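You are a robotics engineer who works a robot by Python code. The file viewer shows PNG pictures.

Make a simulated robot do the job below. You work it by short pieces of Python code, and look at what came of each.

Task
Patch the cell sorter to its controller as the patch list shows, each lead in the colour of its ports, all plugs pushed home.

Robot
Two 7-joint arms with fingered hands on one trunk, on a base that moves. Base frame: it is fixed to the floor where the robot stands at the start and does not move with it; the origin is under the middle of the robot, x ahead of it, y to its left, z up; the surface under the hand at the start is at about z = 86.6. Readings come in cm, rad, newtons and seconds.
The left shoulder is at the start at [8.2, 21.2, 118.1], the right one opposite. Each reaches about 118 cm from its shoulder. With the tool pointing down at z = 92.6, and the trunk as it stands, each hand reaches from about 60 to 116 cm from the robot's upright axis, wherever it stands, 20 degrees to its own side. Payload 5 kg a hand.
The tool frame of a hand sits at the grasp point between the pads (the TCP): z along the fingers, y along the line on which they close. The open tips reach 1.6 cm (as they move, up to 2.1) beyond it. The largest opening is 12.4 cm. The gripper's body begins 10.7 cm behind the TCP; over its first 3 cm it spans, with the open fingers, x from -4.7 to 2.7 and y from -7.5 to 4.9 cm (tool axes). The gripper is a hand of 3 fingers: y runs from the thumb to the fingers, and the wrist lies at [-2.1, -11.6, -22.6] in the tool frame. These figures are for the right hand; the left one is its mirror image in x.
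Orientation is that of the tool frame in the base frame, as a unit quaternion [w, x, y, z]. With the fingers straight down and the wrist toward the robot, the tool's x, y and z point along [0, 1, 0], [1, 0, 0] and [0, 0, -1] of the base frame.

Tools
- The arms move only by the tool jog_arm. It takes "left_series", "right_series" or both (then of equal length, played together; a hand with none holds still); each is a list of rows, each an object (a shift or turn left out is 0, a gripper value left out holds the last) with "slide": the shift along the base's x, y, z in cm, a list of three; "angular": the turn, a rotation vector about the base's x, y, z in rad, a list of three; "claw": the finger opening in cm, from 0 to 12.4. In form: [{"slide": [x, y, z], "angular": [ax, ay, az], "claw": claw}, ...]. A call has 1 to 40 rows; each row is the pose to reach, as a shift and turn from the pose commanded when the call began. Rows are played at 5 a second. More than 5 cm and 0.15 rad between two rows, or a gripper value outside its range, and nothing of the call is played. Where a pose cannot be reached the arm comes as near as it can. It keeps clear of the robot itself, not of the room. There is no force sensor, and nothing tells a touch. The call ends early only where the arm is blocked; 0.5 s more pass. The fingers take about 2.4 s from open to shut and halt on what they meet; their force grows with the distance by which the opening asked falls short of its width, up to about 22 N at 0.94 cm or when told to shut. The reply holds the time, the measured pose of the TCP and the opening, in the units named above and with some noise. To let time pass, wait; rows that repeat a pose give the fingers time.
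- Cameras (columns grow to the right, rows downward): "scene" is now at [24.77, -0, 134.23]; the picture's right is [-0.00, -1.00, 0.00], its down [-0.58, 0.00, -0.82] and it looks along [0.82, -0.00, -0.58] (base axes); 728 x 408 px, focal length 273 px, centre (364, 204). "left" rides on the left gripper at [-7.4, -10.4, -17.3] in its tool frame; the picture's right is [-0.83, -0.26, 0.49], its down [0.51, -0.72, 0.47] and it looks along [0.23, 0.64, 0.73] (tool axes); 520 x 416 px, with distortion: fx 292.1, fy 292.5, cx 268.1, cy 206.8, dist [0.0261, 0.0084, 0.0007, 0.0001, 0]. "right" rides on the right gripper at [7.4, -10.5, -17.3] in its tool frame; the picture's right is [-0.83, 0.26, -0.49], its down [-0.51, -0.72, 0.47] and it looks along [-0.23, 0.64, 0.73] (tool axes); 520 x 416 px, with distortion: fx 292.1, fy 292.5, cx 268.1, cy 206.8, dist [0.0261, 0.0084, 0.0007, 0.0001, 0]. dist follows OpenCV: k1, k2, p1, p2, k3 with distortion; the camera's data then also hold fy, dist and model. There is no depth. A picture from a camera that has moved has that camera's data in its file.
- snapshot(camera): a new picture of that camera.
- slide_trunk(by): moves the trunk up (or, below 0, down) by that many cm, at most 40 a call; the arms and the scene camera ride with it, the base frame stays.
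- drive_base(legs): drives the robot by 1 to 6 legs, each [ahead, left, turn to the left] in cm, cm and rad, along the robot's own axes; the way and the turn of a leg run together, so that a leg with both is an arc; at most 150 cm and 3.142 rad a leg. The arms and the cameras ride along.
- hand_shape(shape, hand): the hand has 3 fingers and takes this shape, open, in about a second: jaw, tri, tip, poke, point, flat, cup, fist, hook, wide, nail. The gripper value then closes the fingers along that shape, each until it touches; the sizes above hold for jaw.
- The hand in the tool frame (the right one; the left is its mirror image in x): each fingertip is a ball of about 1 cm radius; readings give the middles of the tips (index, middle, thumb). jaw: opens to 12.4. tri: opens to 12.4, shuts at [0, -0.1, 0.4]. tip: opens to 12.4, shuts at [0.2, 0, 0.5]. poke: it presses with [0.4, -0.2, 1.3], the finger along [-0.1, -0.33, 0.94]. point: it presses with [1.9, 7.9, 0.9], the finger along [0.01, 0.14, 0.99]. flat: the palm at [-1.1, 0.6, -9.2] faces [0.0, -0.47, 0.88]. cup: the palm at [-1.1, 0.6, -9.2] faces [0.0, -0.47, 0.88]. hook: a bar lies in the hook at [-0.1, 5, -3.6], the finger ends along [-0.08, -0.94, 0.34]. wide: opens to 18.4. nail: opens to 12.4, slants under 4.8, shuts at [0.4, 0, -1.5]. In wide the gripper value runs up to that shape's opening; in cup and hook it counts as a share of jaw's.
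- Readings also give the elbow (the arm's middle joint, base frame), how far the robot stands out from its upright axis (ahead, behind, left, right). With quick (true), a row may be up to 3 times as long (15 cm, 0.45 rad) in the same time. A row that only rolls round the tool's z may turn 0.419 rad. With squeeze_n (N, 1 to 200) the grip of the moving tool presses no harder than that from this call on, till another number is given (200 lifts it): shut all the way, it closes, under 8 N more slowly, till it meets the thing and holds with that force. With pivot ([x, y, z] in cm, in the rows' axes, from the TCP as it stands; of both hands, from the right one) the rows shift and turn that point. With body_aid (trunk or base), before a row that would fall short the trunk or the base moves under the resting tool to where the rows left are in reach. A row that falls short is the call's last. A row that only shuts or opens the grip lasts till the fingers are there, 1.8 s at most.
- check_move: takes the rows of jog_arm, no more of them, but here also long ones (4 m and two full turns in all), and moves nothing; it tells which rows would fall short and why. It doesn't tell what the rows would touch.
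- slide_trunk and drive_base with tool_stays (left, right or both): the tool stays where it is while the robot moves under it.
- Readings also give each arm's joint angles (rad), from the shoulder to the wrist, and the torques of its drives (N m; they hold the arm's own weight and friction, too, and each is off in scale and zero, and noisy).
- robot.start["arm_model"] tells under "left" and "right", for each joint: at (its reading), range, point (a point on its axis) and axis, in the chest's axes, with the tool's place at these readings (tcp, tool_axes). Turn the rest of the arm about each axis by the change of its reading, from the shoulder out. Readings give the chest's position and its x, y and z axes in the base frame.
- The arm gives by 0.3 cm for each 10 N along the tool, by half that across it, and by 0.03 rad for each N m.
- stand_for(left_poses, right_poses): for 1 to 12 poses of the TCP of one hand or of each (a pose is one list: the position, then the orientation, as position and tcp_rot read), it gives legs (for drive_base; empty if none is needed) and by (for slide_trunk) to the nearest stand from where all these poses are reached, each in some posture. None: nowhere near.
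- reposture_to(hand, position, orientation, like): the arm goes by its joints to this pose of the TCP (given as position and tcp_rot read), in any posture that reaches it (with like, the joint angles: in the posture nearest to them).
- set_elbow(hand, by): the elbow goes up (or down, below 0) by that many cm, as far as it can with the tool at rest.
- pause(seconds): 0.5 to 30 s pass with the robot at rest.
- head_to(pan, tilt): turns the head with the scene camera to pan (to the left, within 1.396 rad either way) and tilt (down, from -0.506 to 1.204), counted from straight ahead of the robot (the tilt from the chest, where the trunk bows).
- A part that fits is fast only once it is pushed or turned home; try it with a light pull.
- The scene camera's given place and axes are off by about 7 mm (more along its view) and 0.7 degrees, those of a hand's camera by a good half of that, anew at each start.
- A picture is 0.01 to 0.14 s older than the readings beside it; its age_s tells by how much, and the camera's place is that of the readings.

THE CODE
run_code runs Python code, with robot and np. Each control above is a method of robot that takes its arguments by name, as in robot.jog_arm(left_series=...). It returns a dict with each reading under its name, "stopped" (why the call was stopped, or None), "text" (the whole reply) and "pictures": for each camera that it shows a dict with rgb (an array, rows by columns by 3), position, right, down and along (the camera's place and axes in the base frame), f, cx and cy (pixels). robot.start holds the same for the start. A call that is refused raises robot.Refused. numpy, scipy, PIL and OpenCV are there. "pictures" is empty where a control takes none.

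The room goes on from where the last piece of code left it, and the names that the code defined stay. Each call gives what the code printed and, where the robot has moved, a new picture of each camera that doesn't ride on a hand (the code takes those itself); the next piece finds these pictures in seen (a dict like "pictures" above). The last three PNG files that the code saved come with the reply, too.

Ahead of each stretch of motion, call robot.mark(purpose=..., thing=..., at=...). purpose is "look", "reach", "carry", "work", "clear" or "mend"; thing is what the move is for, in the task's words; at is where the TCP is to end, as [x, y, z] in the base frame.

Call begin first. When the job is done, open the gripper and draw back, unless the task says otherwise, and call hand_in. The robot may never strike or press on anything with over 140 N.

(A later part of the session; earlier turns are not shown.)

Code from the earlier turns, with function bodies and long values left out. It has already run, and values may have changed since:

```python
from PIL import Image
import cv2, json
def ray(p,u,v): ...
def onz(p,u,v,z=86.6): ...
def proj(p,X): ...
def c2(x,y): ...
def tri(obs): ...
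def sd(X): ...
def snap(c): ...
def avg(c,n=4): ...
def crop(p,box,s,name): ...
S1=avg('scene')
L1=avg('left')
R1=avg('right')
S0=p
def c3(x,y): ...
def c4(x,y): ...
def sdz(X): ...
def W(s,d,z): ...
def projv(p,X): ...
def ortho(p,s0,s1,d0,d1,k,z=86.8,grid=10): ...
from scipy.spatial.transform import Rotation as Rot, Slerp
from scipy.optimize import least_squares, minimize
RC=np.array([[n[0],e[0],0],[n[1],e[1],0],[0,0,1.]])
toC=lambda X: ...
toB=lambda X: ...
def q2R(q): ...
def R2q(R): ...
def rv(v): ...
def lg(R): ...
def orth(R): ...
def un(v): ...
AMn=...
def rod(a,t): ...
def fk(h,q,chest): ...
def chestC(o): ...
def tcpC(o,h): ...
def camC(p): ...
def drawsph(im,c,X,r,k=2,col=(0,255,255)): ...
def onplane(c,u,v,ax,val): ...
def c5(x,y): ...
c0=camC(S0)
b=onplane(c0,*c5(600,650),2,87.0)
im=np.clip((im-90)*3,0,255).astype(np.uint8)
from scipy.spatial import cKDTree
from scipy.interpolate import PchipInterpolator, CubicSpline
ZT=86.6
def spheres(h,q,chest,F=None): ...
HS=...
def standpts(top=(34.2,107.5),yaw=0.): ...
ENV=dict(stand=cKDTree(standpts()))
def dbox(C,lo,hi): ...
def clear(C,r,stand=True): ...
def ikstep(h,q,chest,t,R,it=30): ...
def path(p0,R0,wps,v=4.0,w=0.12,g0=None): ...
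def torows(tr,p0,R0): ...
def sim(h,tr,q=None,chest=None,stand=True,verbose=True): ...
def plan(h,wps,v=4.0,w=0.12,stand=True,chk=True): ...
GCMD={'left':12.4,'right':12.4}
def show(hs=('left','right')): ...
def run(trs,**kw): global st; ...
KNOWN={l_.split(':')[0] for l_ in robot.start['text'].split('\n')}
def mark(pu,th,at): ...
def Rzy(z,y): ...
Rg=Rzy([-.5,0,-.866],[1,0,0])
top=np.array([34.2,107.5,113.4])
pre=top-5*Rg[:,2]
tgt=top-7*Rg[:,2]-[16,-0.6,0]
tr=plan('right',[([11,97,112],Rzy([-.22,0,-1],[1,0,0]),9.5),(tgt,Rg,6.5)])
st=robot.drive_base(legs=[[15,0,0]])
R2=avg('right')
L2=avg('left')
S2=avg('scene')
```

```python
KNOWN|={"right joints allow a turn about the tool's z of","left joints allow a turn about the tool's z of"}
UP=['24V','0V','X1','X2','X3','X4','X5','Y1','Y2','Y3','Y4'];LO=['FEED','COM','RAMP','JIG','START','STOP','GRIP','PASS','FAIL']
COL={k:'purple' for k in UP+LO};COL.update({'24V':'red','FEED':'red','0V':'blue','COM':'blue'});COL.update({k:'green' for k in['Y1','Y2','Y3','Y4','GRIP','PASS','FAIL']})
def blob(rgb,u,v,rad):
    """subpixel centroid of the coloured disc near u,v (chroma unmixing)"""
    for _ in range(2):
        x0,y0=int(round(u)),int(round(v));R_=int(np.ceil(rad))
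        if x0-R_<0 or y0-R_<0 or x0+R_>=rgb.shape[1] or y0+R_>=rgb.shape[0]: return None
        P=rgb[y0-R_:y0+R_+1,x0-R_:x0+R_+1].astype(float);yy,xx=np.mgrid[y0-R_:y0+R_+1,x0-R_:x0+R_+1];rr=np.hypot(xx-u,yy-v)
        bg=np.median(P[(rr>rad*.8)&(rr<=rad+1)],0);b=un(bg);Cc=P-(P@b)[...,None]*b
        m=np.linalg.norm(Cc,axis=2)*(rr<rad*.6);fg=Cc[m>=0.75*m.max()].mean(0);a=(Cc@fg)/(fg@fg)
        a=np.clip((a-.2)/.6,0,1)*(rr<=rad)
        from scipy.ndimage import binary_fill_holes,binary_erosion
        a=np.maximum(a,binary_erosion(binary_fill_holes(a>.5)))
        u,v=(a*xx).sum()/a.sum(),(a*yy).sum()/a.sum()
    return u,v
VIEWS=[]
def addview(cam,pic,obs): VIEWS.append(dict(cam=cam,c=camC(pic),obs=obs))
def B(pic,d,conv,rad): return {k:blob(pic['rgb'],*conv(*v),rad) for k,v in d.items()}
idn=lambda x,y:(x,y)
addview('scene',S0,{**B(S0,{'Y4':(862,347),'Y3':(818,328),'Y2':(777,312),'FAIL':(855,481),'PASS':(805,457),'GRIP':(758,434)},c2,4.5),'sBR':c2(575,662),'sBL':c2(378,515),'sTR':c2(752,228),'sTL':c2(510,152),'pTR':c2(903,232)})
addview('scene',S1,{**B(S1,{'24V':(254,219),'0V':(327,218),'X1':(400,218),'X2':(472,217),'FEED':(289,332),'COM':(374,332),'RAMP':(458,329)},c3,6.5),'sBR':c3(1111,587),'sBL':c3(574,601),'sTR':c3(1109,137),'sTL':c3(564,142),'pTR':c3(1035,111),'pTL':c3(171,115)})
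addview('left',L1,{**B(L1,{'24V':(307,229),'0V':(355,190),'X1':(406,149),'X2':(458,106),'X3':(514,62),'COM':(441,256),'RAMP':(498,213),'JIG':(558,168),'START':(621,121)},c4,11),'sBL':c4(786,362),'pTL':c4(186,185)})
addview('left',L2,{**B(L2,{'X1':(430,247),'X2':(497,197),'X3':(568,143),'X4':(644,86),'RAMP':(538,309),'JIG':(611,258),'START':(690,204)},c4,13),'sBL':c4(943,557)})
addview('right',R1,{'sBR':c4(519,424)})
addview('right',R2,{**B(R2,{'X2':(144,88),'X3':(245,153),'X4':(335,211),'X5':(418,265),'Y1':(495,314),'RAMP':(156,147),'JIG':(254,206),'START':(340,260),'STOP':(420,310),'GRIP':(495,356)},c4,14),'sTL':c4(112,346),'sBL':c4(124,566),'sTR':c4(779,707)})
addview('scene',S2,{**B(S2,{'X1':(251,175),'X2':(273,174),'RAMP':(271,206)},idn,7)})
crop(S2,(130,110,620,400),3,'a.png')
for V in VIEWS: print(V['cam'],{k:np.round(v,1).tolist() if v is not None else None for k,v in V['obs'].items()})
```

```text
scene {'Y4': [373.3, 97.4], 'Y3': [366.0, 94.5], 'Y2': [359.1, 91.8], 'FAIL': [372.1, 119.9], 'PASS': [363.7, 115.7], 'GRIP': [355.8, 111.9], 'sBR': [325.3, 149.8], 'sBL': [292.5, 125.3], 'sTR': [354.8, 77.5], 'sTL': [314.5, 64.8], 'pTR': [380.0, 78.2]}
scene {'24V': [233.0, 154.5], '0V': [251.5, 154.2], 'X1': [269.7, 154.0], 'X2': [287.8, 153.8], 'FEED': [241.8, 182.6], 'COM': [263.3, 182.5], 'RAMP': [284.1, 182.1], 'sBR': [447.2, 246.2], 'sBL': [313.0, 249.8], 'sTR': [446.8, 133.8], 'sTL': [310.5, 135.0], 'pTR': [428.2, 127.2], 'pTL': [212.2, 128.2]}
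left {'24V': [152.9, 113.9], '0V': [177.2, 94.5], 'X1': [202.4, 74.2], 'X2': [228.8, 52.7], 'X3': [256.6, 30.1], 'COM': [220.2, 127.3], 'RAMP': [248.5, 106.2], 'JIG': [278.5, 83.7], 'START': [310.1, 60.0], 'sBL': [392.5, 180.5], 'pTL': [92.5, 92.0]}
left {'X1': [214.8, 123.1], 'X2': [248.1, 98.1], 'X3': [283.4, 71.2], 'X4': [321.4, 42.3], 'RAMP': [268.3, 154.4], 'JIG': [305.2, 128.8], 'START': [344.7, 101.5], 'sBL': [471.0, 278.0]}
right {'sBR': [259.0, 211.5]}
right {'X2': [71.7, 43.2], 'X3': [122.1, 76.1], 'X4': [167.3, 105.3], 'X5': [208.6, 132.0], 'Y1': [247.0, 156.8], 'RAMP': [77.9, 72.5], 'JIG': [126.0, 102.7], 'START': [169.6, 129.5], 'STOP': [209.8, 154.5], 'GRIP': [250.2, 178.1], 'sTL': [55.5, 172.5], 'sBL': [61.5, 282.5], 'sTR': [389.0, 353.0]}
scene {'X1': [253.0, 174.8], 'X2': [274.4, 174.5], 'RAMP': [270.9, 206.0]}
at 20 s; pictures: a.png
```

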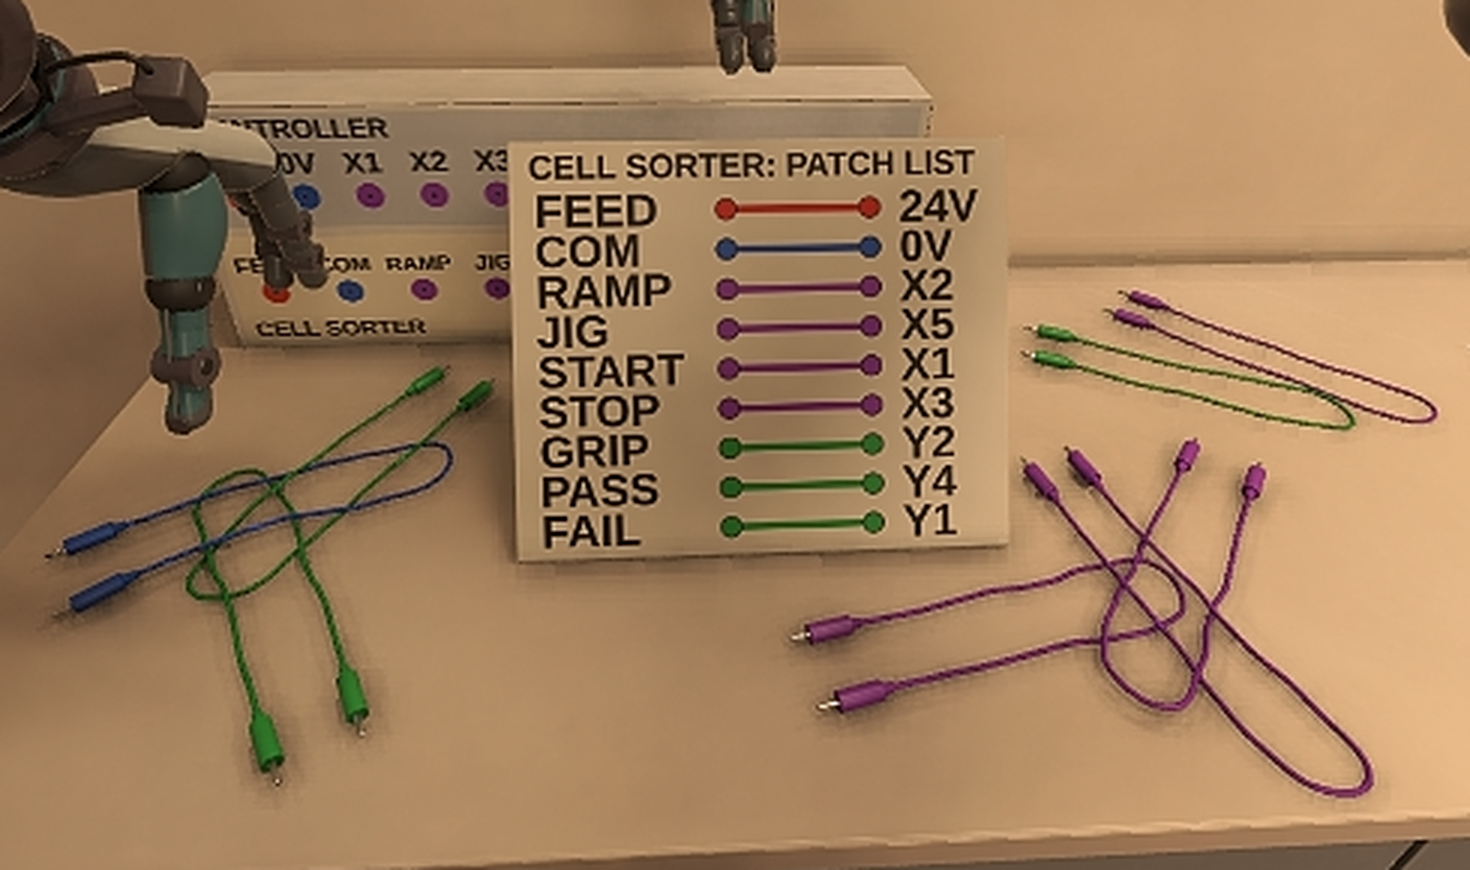

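```python
def c6(x,y): return 130+(x+.5)/3-.5,110+(y+.5)/3-.5
VIEWS[-1]['obs'].update({**B(S2,{'COM':(350,291)},c6,7),'sTL':c6(509,143),'sTR':c6(1005,136),'sBR':c6(1010,546),'sBL':c6(519,560),'pTR':c6(932,102),
   'pA1':c6(828,630),'pA2':c6(861,696),'gA1':c6(266,743),'gA2':c6(353,697),'gB1':c6(428,381),'gB2':c6(476,396),'pC1':c6(1187,457),'pC2':c6(1253,482)})
VIEWS[5]['obs'].update({'pA1':c4(332,753),'pA2':c4(313,817),'gB1':c4(140,256),'gB2':c4(184,315),'pC1':c4(711,730),'pC2':c4(728,775)})
VIEWS[4]['obs'].update({'pA1':(80+700/12-.5,170+295/12-.5),'pA2':(80+540/12-.5,170+735/12-.5)})
VIEWS[2]['obs'].update({'gA2':(320+552/10-.5,240+315/10-.5),'gA1':(320+362/10-.5,240+672/10-.5),'gB1':c4(554,285),'gB2':c4(606,267)})
VIEWS[3]['obs'].update({'gB1':c4(606,396),'gB2':c4(673,381)})
VIEWS[1]['obs'].update({'pA1':c3(915,659),'pA2':c3(947,716),'gA1':c3(319,753),'gA2':c3(405,713),'gB1':c3(462,431),'gB2':c3(517,445)})
def fixcam(c,m):
    Rc=np.stack([c['right'],c['down'],c['along']],1);Rc=orth(Rc);q=dict(c);q['position']=c['position']+Rc@m[:3];R2_=Rc@rv(m[3:6]);q['right'],q['down'],q['along']=R2_.T;return q
def sockets(pp):
    d0,s0,yaw,zu,zl,pu,pl_,sl=pp;u=np.array([-np.sin(yaw),np.cos(yaw),0]);S={}
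    for i,k in enumerate(UP):S[k]=np.array([d0,s0,zu])+u*(5-i)*pu
    for i,k in enumerate(LO):S[k]=np.array([d0,s0,zl])+u*((4-i)*pl_+sl)
    return S
CAMS=['scene','left','right'];MOUNT={k:np.zeros(6) for k in CAMS};PP=np.array([47.3,123,0,104,94.5,5.3,6.5,0.]);LM={}
def BA(verbose=True,vn=1.):
    global PP,SK,LM
    S=sockets(PP);free=sorted({k for V in VIEWS for k in V['obs'] if k not in S})
    for k in free:
        if k not in LM: LM[k]=tri([(V['c'],*V['obs'][k]) for V in VIEWS if k in V['obs']])[0]
    nv=len(VIEWS);x0=np.r_[np.concatenate([MOUNT[k] for k in CAMS]),PP,np.concatenate([LM[k] for k in free]),np.zeros(6*nv)]
    def unp(x): return {k:x[6*i:6*i+6] for i,k in enumerate(CAMS)},x[18:26],{k:x[26+3*i:29+3*i] for i,k in enumerate(free)},x[26+3*len(free):].reshape(nv,6)
    def res(x,det=False):
        M,pp,lm,dv=unp(x);S=sockets(pp);S.update(lm);r=[];D=[]
        for V,d_ in zip(VIEWS,dv):
            ks=[k for k,v in V['obs'].items() if v is not None];c=fixcam(V['c'],M[V['cam']]+d_)
            er=projv(c,np.array([S[k] for k in ks]))-np.array([V['obs'][k] for k in ks]);D.append(dict(zip(ks,er)))
            r.append((er/np.array([.2 if k in COL else .7 for k in ks])[:,None]).ravel());r.append(d_/np.array([.04]*3+[.0012]*3)/vn/V.get('loose',1))
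        for k in CAMS: r.append(M[k]/(np.array([.45,.45,.6,.008,.008,.008])*(1 if k=='scene' else .55)))
        zs=[lm[k][2] for k in lm if k[:2] in('pA','gA','gB','pC')];r.append((np.array(zs)-np.mean(zs))/.04)
        return D if det else np.concatenate(r)
    s=least_squares(res,x0,loss='soft_l1',f_scale=2,x_scale='jac');M,PP,lm,dv=unp(s.x);MOUNT.update(M);LM.update(lm);SK=sockets(PP)
    sd_=np.sqrt(np.diag(np.linalg.inv(s.jac.T@s.jac)))
    if verbose:
        print('cost',s.cost,len(s.fun))
        for i,k in enumerate(CAMS):print(k,M[k][:3],M[k][3:]*57.3,'+-',sd_[6*i:6*i+3],sd_[6*i+3:6*i+6]*57.3)
        print('PP',np.round(PP,3).tolist(),sd_[18:26])
        for V,D,d_ in zip(VIEWS,res(s.x,True),dv):print(V['cam'],'rms %.2f'%np.sqrt(np.mean([v**2 for v in D.values()])),d_[:3],d_[3:]*57.3,{k:np.round(v,1).tolist() for k,v in D.items() if np.abs(v).max()>(.5 if k in COL else 1.5)})
BA();print(LM)
```

```text
cost 50.74831533965455 256
scene [-0.13  0.53 -0.15] [-0.11  0.65 -0.11] +- [0.22 0.22 0.24] [0.12 0.12 0.1 ]
left [ 0.01 -0.13  0.04] [ 0.01  0.13 -0.3 ] +- [0.18 0.18 0.19] [0.16 0.13 0.11]
right [-0.01 -0.04  0.06] [-0.02 -0.18  0.08] +- [0.18 0.15 0.19] [0.11 0.13 0.14]
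PP [47.819, 123.029, 0.003, 102.583, 92.59, 5.693, 7.008, -0.025] [0.16 0.17 0.   0.16 0.17 0.02 0.02 0.02]
scene rms 0.31 [ 0.  0. -0.] [0.   0.02 0.01] {}
scene rms 0.27 [-0.    0.01 -0.01] [-0.   -0.02  0.01] {}
left rms 0.14 [ 0. -0.  0.] [ 0.   -0.    0.01] {}
left rms 0.20 [-0. -0. -0.] [-0.    0.01 -0.03] {}
right rms 0.33 [ 0.   -0.01 -0.  ] [0.01 0.   0.  ] {}
right rms 0.58 [-0.    0.01  0.01] [-0.01 -0.02  0.  ] {'GRIP': [-3.3, -0.2]}
scene rms 0.32 [-0.   -0.    0.01] [-0.    0.02 -0.03] {}
{'gA1': array([  7.33, 137.31,  86.91]), 'gA2': array([ 10.  , 133.23,  86.91]), 'gB1': array([ 40.98, 136.14,  86.91]), 'gB2': array([ 38.69, 131.23,  86.92]), 'pA1': array([ 13.43, 103.38,  86.9 ]), 'pA2': array([  8.76, 102.27,  86.91]), 'pC1': array([28.43, 70.68, 86.91]), 'pC2': array([25.39, 66.89, 86.91]), 'pTL': array([ 48.05, 155.77, 110.8 ]), 'pTR': array([ 47.94,  90.35, 110.8 ]), 'sBL': array([ 20.  , 124.72,  86.64]), 'sBR': array([20.04, 88.94, 86.57]), 'sTL': array([ 35.14, 124.8 , 112.49]), 'sTR': array([ 34.97,  88.97, 112.66])}
at 20 s; pictures: none, as the robot has not moved
```

```python
del VIEWS[5]['obs']['GRIP']
def cal(pic,cam): return fixcam(camC(pic),MOUNT[cam])
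def ortho(c,s0,s1,d0,d1,k,z=86.7,grid=10):
    ss=s1-(np.arange(int((s1-s0)*k))+.5)/k; dd=d1-(np.arange(int((d1-d0)*k))+.5)/k
    Sg,Dg=np.meshgrid(ss,dd); uv=np.nan_to_num(projv(c,np.stack([Dg,Sg,Dg*0+z],-1)),nan=-10).clip(-100,2000).astype(np.float32)
    im=cv2.remap(c['rgb'],uv[...,0],uv[...,1],cv2.INTER_CUBIC)
    if grid:
        for s in range(int(np.ceil(s0/grid))*grid,int(s1)+1,grid):
            x=int((s1-s)*k); cv2.putText(im,str(s),(x-10,im.shape[0]-4),0,0.4,(255,255,255),1)
            for d in range(int(np.ceil(d0/grid))*grid,int(d1)+1,grid):
                y=int((d1-d)*k); cv2.drawMarker(im,(x,y),(0,255,255),cv2.MARKER_CROSS,5,1)
        for d in range(int(np.ceil(d0/grid))*grid,int(d1)+1,grid): cv2.putText(im,str(d),(2,int((d1-d)*k)+4),0,0.4,(255,255,255),1)
    return im
Image.fromarray(ortho(cal(S2,'scene'),20,170,-5,62,9)).save('a.png')
def clear(C,r,stand=True):
    D={'table':dbox(C,[0.5,-100,0],[60,164,ZT]),'panel':dbox(C,[47.8,90.3,0],[60,155.8,110.9]),'wall':59.5-C[:,0],'board':dbox(C,[5,-60,0],[60,34,95])}
    if stand and ENV.get('stand') is not None: D['stand']=ENV['stand'].query(C)[0]
    return {k:v-r for k,v in D.items()}
top=np.array([35.15,106.85,112.5]);G0=top+5.5*Rg[:,2]
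Rz=lambda a:rv([0,0,np.radians(a)])
G1=np.array([11,40.8,G0[2]])
tr1=plan('right',[(G0,Rg,4.5)],v=3,stand=False)
wp=[(G0+[-2,0,7],Rg),([24,85,G0[2]+9],Rz(-25)@Rg),([14,56,G0[2]+9],Rz(-70)@Rg),(G1+[0,0,7],Rz(-90)@Rg),(G1,Rz(-90)@Rg)]
tr=plan('right',[(G0,Rg,4.5)]+wp,stand=False)
```

```text
right rows 5 err 0.000 lim 0.21 q [ 2.23  0.49 -1.42  1.45 -1.59  1.71 -2.22] elbow [  5.37  71.96 123.54] {'panel': (6.2, 4, 13), 'wall': (13.6, 0, 13)}
  check: every row is in reach
right fingertips at the last pose, as now bent (base frame): [[153.0, 12.0, 105.2], [151.0, 10.6, 105.2], [148.3, 17.6, 109.6]]
right rows 28 err 0.000 lim 0.02 q [ 2.49  1.51 -1.65  1.5  -1.7   1.86 -1.66] elbow [-33.14  45.24 120.18] {'panel': (5.6, 2, 13), 'wall': (13.3, 0, 13)}
  check: every row is in reach
right fingertips at the last pose, as now bent (base frame): [[81.0, -6.2, 105.2], [79.7, -4.2, 105.2], [86.6, -1.5, 109.6]]
at 20 s; pictures: scene, a.png
```

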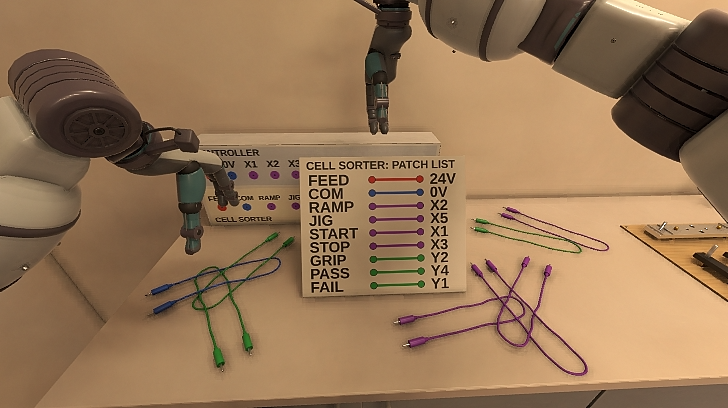

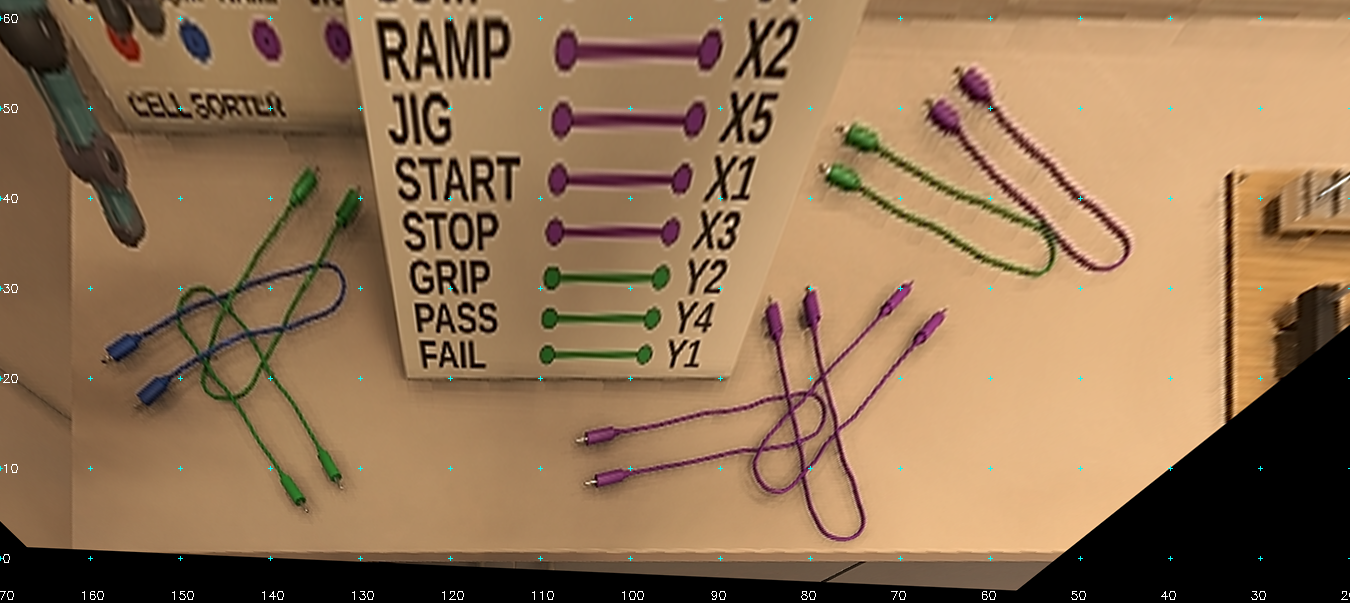

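```python
run({'right':tr1})
def grip(h,g,**kw):
    global st
    st=robot.jog_arm(**{h+'_series':[{'claw':g}]},**kw);GCMD[h]=g
    print('gap',st[h+'_finger_gap'],st[h+'_fingertips'],st['stopped'])
grip('right',0)
R3=avg('right');t0=np.array(st['right_joint torques']);show(['right'])
mark('carry','patch list stand, set aside',G1)
def rel(h,shifts,ang=None,claw=None,**kw):
    global st
    rows=[{'slide':[float(x) for x in RC@np.array(s,float)]} for s in shifts]
    if ang is not None:
        for r_,a in zip(rows,ang):r_['angular']=[float(x) for x in RC@np.array(a,float)]
    if claw is not None:
        for r_,g in zip(rows,claw):r_['claw']=float(g)
        GCMD[h]=float(claw[-1])
    p0,R0=tcpC(st,h);st=robot.jog_arm(**{h+'_series':rows},**kw);p1,R1_=tcpC(st,h)
    print('moved',p1-p0,'asked',np.array(shifts[-1]),'rot',lg(R1_@R0.T)*57.3,'gap',st[h+'_finger_gap'],st['stopped'] or '',[l_ for l_ in st['text'].split('\n') if l_.split(':')[0] not in KNOWN] or '')
rel('right',[[0,0,.4],[0,0,.9],[0,0,1.5]])
print(np.array(st['right_joint torques'])-t0,st['right_fingertips'])
R4=avg('right');S4=avg('scene')
Image.fromarray(np.hstack([R3['rgb'],R4['rgb']])).resize((1560,624),Image.LANCZOS).save('a.png')
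crop(S4,(270,90,500,320),4,'b.png')
```

```text
right miss [ 0.05  0.11 -0.07] rot [-0.17  0.27 -0.13]
right p [ 32.45 106.96 107.67] z [-0.5  -0.   -0.86] x [ 0.  1. -0.] gap 4.48 q [ 2.23  0.49 -1.43  1.45 -1.59  1.71 -2.22] elb [  5.47  72.33 123.66]
gap 0.02 [[0.88, 0.84, 0.36], [-1.45, 0.74, 0.57], [0.04, -1.01, 0.35]] None
right p [ 32.41 106.81 107.66] z [-0.5  -0.   -0.86] x [ 0.  1. -0.] gap 0.02 q [ 2.23  0.49 -1.43  1.46 -1.59  1.71 -2.22] elb [  5.02  72.28 123.79]
moved [ 0.01 -0.06  1.44] asked [0.  0.  1.5] rot [ 0.01 -0.26 -0.15] gap 0.02  
[ 1.1  -1.41  0.26 -0.2   0.21  0.07  0.08] [[0.88, 0.84, 0.36], [-1.45, 0.74, 0.57], [0.04, -1.01, 0.35]]
at 26 s; pictures: scene, a.png, b.png
```

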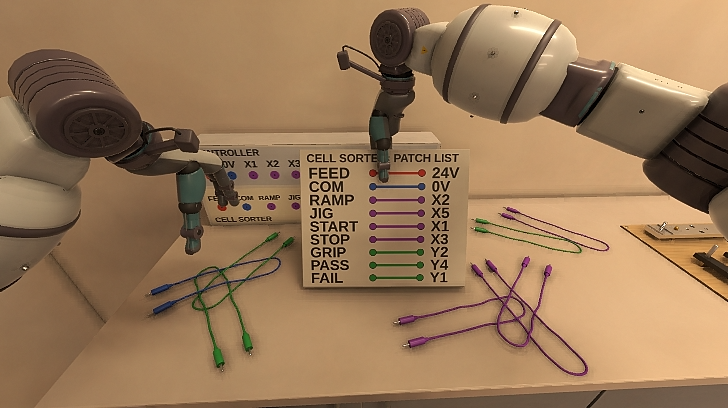

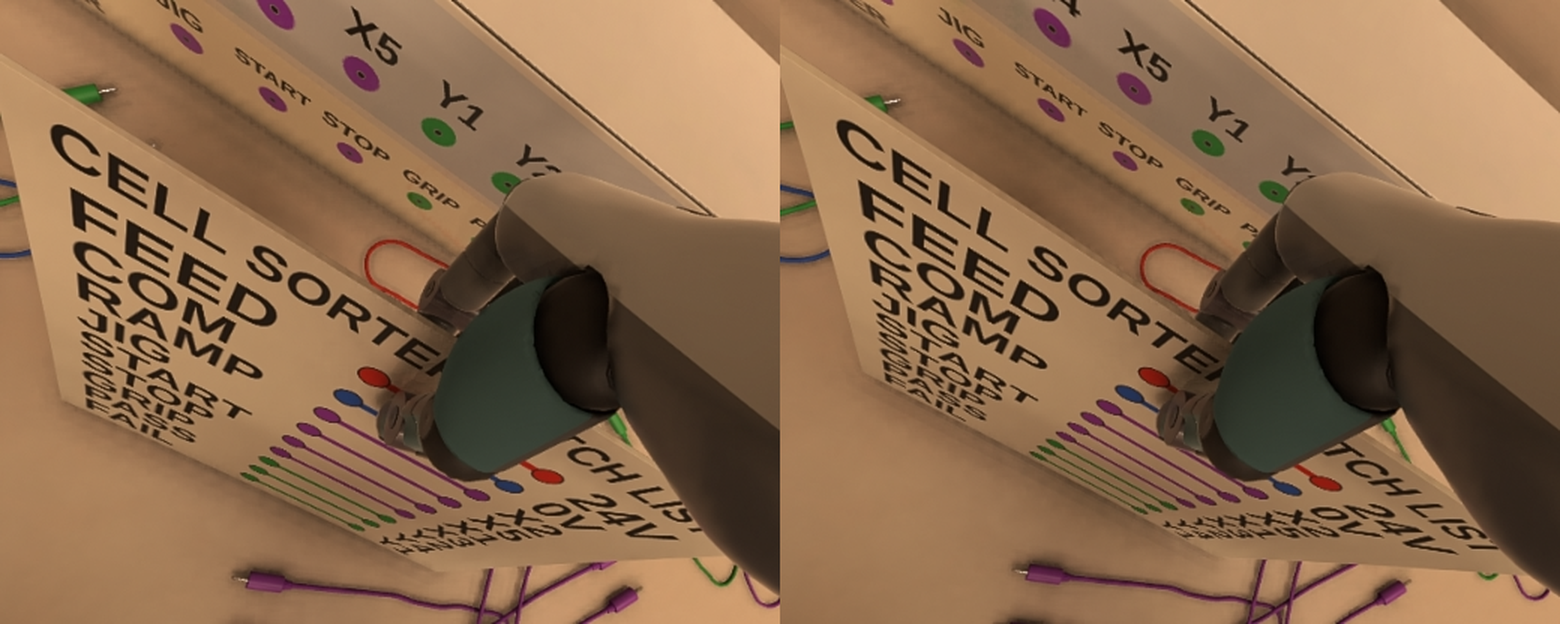

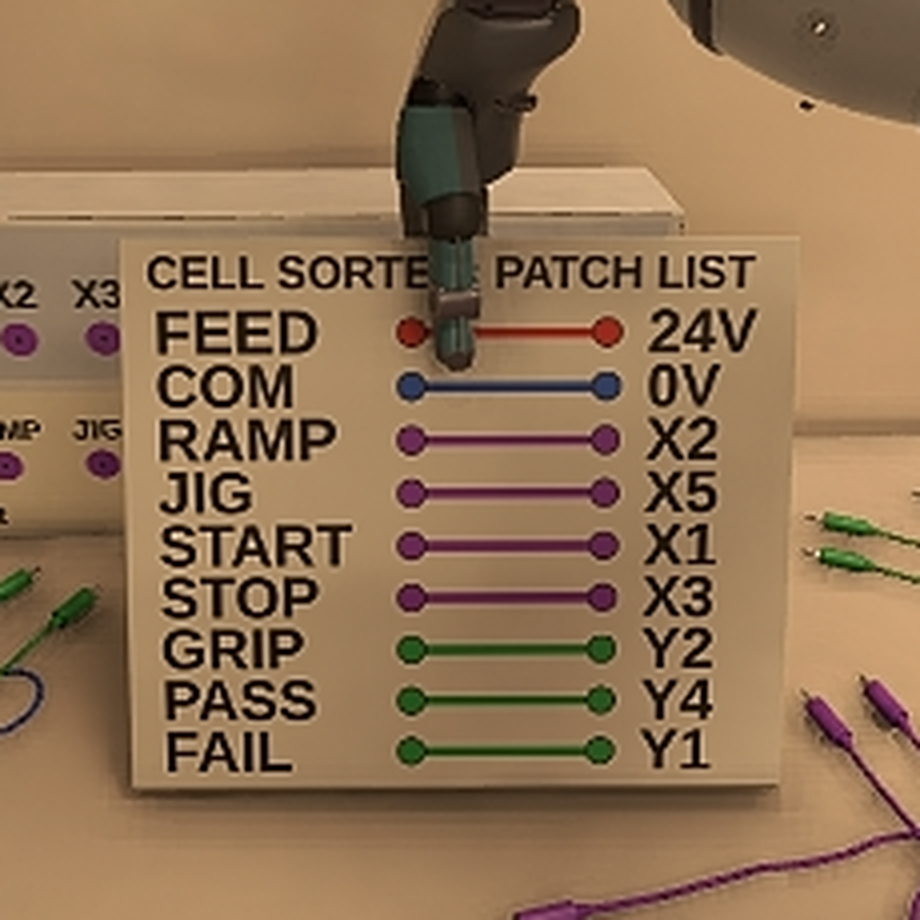

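```python
wp=[(G0+[-1.5,0,8],Rg),([24,85,G0[2]+9],Rz(-25)@Rg),([14,56,G0[2]+9],Rz(-70)@Rg),(G1+[0,2,6.5],Rz(-90)@Rg)]
tr=plan('right',wp,v=3,w=.08,stand=False,chk=False)
run({'right':tr})
S5=avg('scene');R5=avg('right');L5=avg('left');st5=st
crop(R5,(0,0,520,416),2,'a.png');crop(S5,(500,100,728,408),3,'b.png')
```

```text
right rows 29 err 0.000 lim 0.02 q [ 2.57  1.47 -1.61  1.49 -1.69  1.98 -1.63] elbow [-31.51  45.57 121.75] {'panel': (7.8, 0, 13)}
right miss [-0.05  0.12  0.08] rot [0.29 0.28 0.37]
right p [ 10.95  42.92 114.32] z [-0.01  0.5  -0.86] x [ 1.    0.01 -0.  ] gap 0.02 q [ 2.39  1.46 -1.41  1.49 -1.71  2.   -1.64] elb [-31.04  45.77 121.02]
at 32 s; pictures: scene, a.png, b.png
```

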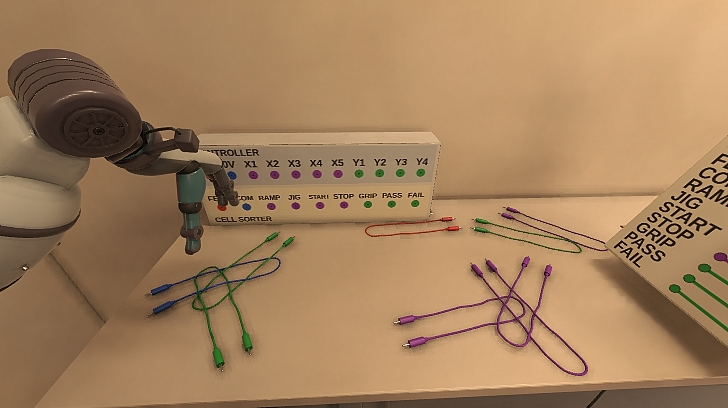

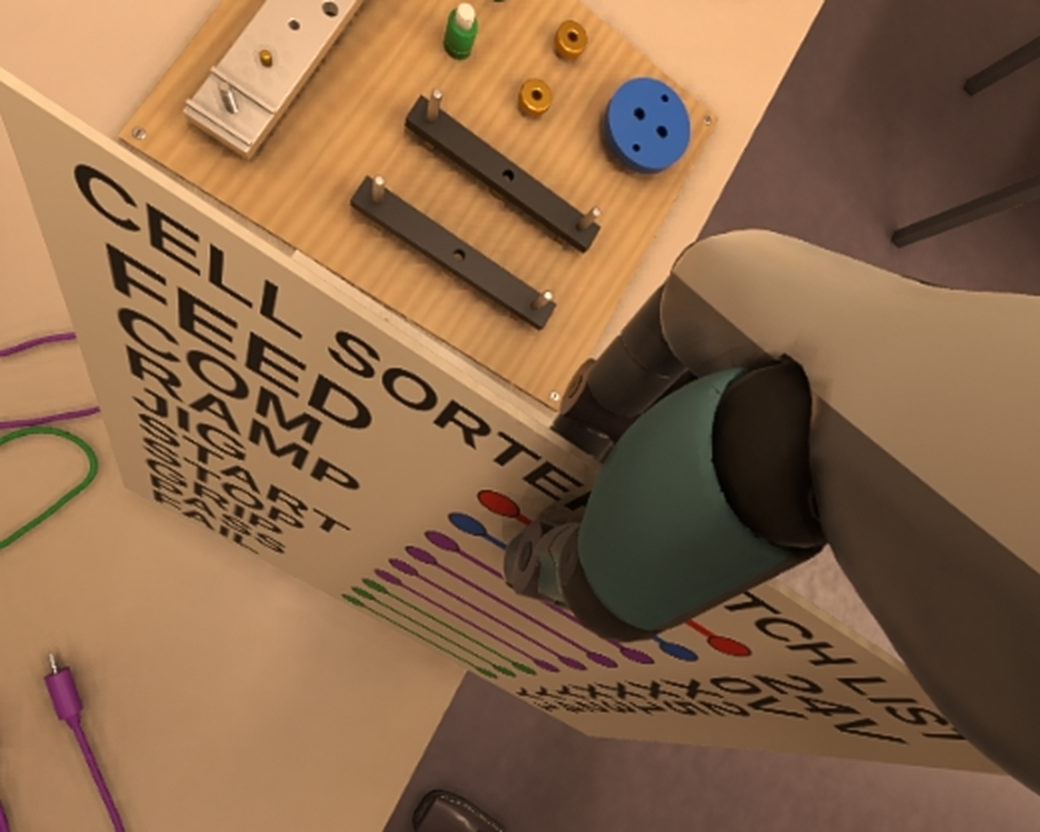

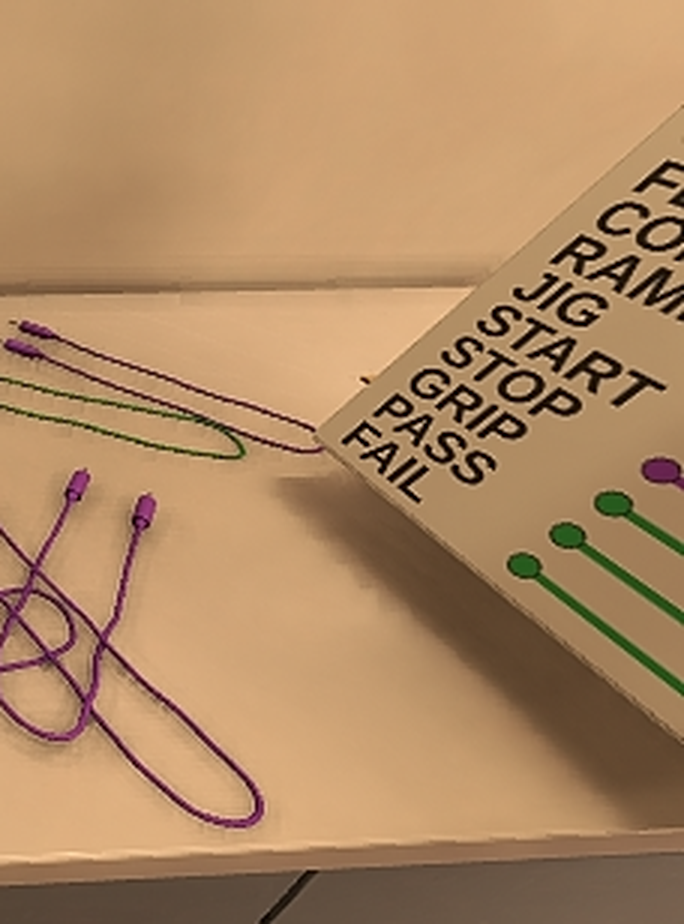

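```python
c=cal(R5,'right');p_,R_=tcpC(st,'right')
X,rs=tri([(c,*c4(125,487)),(cal(S5,'scene'),500+314/3-.5,100+437/3-.5)]);print(X,rs,(X-p_)@R_,(LM['sBL']-[32.41,106.81,107.66])@Rg)
v1=(X-p_)@R_;v0=(LM['sBL']-[32.41,106.81,107.66])@Rg
print(np.degrees(np.arctan2(v1[1],v1[2])),np.degrees(np.arctan2(v0[1],v0[2])))
```

```text
[28.73 52.38 91.46] [np.float64(1.4), np.float64(0.7)] [17.96  3.41 24.38] [17.91 -0.24 24.41]
7.96316709000856 -0.5638003915312575
at 32 s; pictures: none, as the robot has not moved
```

```python
Rp=Rz(-90)@Rg
tr=path(*tcpC(st,'right'),[([11,44.1,109.5],Rp)],v=1.6)+path(np.array([11,44.1,109.5]),Rp,[([11,41.4,107.6],Rp)],v=.9)
run({'right':tr})
R6=avg('right',2)
mark('clear','patch list stand',np.array([11,41.4,107.6])-9*Rp[:,2])
grip('right',4.0)
R7=avg('right',2)
Image.fromarray(np.hstack([R6['rgb'],R7['rgb']])).resize((1560,624),Image.LANCZOS).save('a.png')
```

```text
right miss [ 0.17 -0.09  0.1 ] rot [ 0.09 -0.23 -0.14]
right p [ 11.17  41.31 107.7 ] z [ 0.    0.5  -0.87] x [ 1. -0.  0.] gap 0.02 q [ 2.29  1.51 -1.44  1.51 -1.71  1.87 -1.65] elb [-33.08  45.03 119.66]
gap 3.94 [[0.84, 2.93, 0.5], [-1.58, 3.05, 0.5], [-0.05, -3.17, 0.29]] None
at 36 s; pictures: scene, a.png
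```

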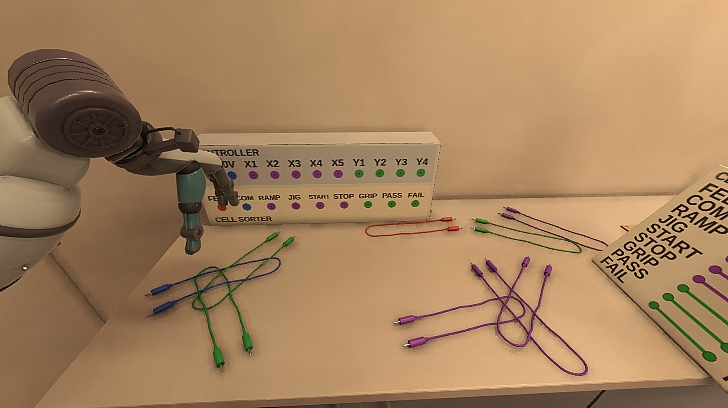

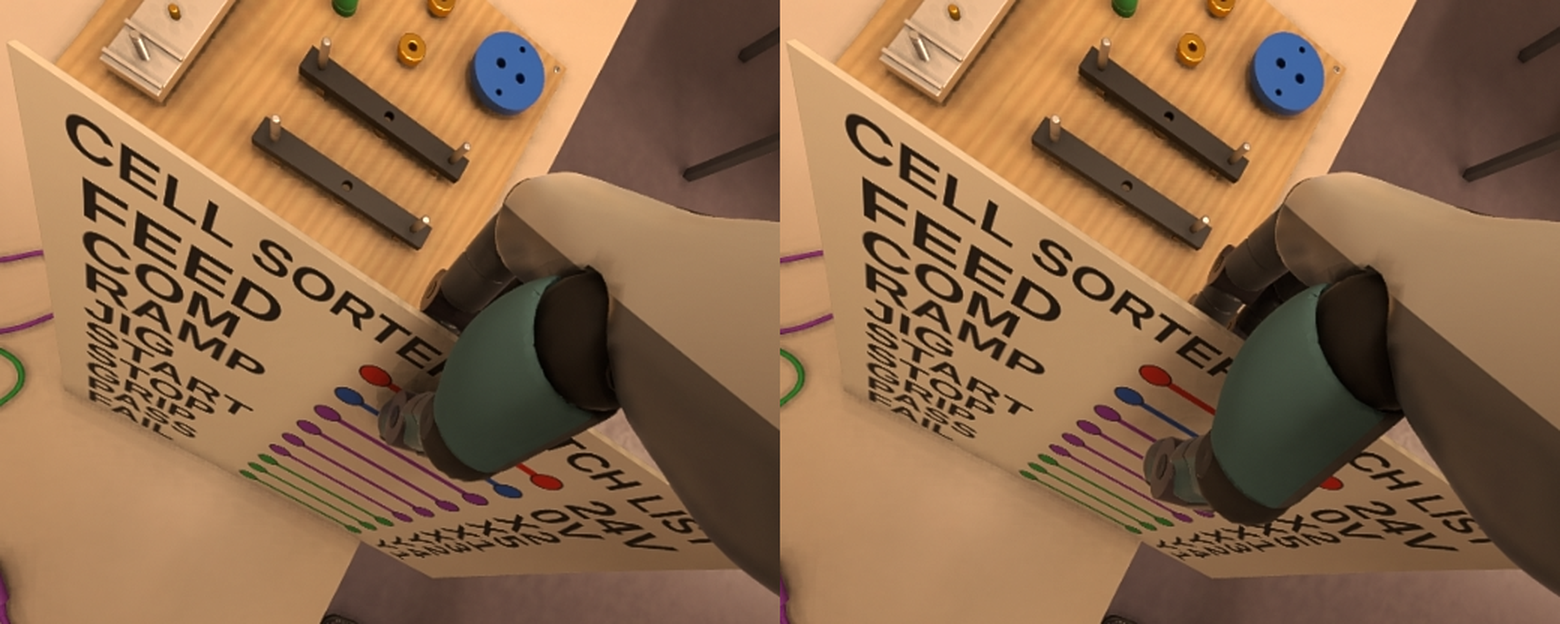

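```python
ENV['stand']=cKDTree(standpts((11.1,38.6),-np.pi/2))
S6=avg('scene');L6=avg('left')
def sockobs(pic,cam,names,rad=None):
    c=cal(pic,cam);ob={}
    for k in names:
        uv=projv(c,SK[k]);
        if not np.isfinite(uv).all():continue
        th=np.linspace(0,6.28,16)[:,None];ring=projv(c,SK[k]+1.25*(np.cos(th)*[0,1,0]+np.sin(th)*[0,0,1]))
        b=blob(pic['rgb'],*uv,np.linalg.norm(ring-uv,axis=1).max()*1.15+1.5)
        if b is not None and np.hypot(*(b-uv))<3:ob[k]=b
    return ob
addview('scene',S6,sockobs(S6,'scene',UP[2:]+LO[2:]))
addview('right',R3,sockobs(R3,'right',['X5','Y1','JIG','START','STOP','GRIP']))
addview('left',L6,sockobs(L6,'left',['X1','X2','X3','X4','RAMP','JIG','START','STOP','GRIP','PASS','FAIL']))
BA()
crop(S6,(190,120,490,260),5,'a.png')
Image.fromarray(ortho(cal(S6,'scene'),40,165,-2,60,12,z=87)).save('b.png')
crop(L6,(180,160,500,416),4,'c.png')
```

```text
cost 25.436822361468412 334
scene [-0.12  0.5  -0.19] [-0.12  0.67 -0.09] +- [0.21 0.21 0.22] [0.12 0.11 0.08]
left [ 0.01 -0.19  0.07] [-0.03  0.13 -0.32] +- [0.17 0.18 0.18] [0.14 0.1  0.1 ]
right [-0.04 -0.07  0.01] [ 0.03 -0.13  0.04] +- [0.17 0.14 0.18] [0.1  0.1  0.12]
PP [47.879, 123.036, 0.002, 102.587, 92.59, 5.692, 6.994, -0.01] [0.16 0.16 0.   0.16 0.16 0.01 0.02 0.01]
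scene rms 0.29 [ 0.  0. -0.] [0.   0.01 0.01] {}
scene rms 0.27 [-0.    0.01 -0.01] [ 0.   -0.03  0.  ] {}
left rms 0.13 [-0.   -0.01  0.  ] [ 0.02 -0.02  0.03] {}
left rms 0.19 [-0.01 -0.01  0.  ] [ 0.01 -0.01 -0.03] {}
right rms 0.31 [ 0.01  0.   -0.  ] [-0.    0.02  0.  ] {}
right rms 0.22 [0.01 0.   0.01] [-0.04  0.01  0.05] {}
scene rms 0.33 [-0.01 -0.01  0.02] [ 0.    0.02 -0.04] {}
scene rms 0.05 [ 0.01  0.   -0.01] [-0.01  0.02  0.02] {}
right rms 0.09 [-0.02 -0.01 -0.01] [ 0.05 -0.04 -0.05] {}
left rms 0.05 [ 0.02  0.01 -0.01] [-0.03  0.05 -0.02] {}
at 36 s; pictures: a.png, b.png, c.png
```

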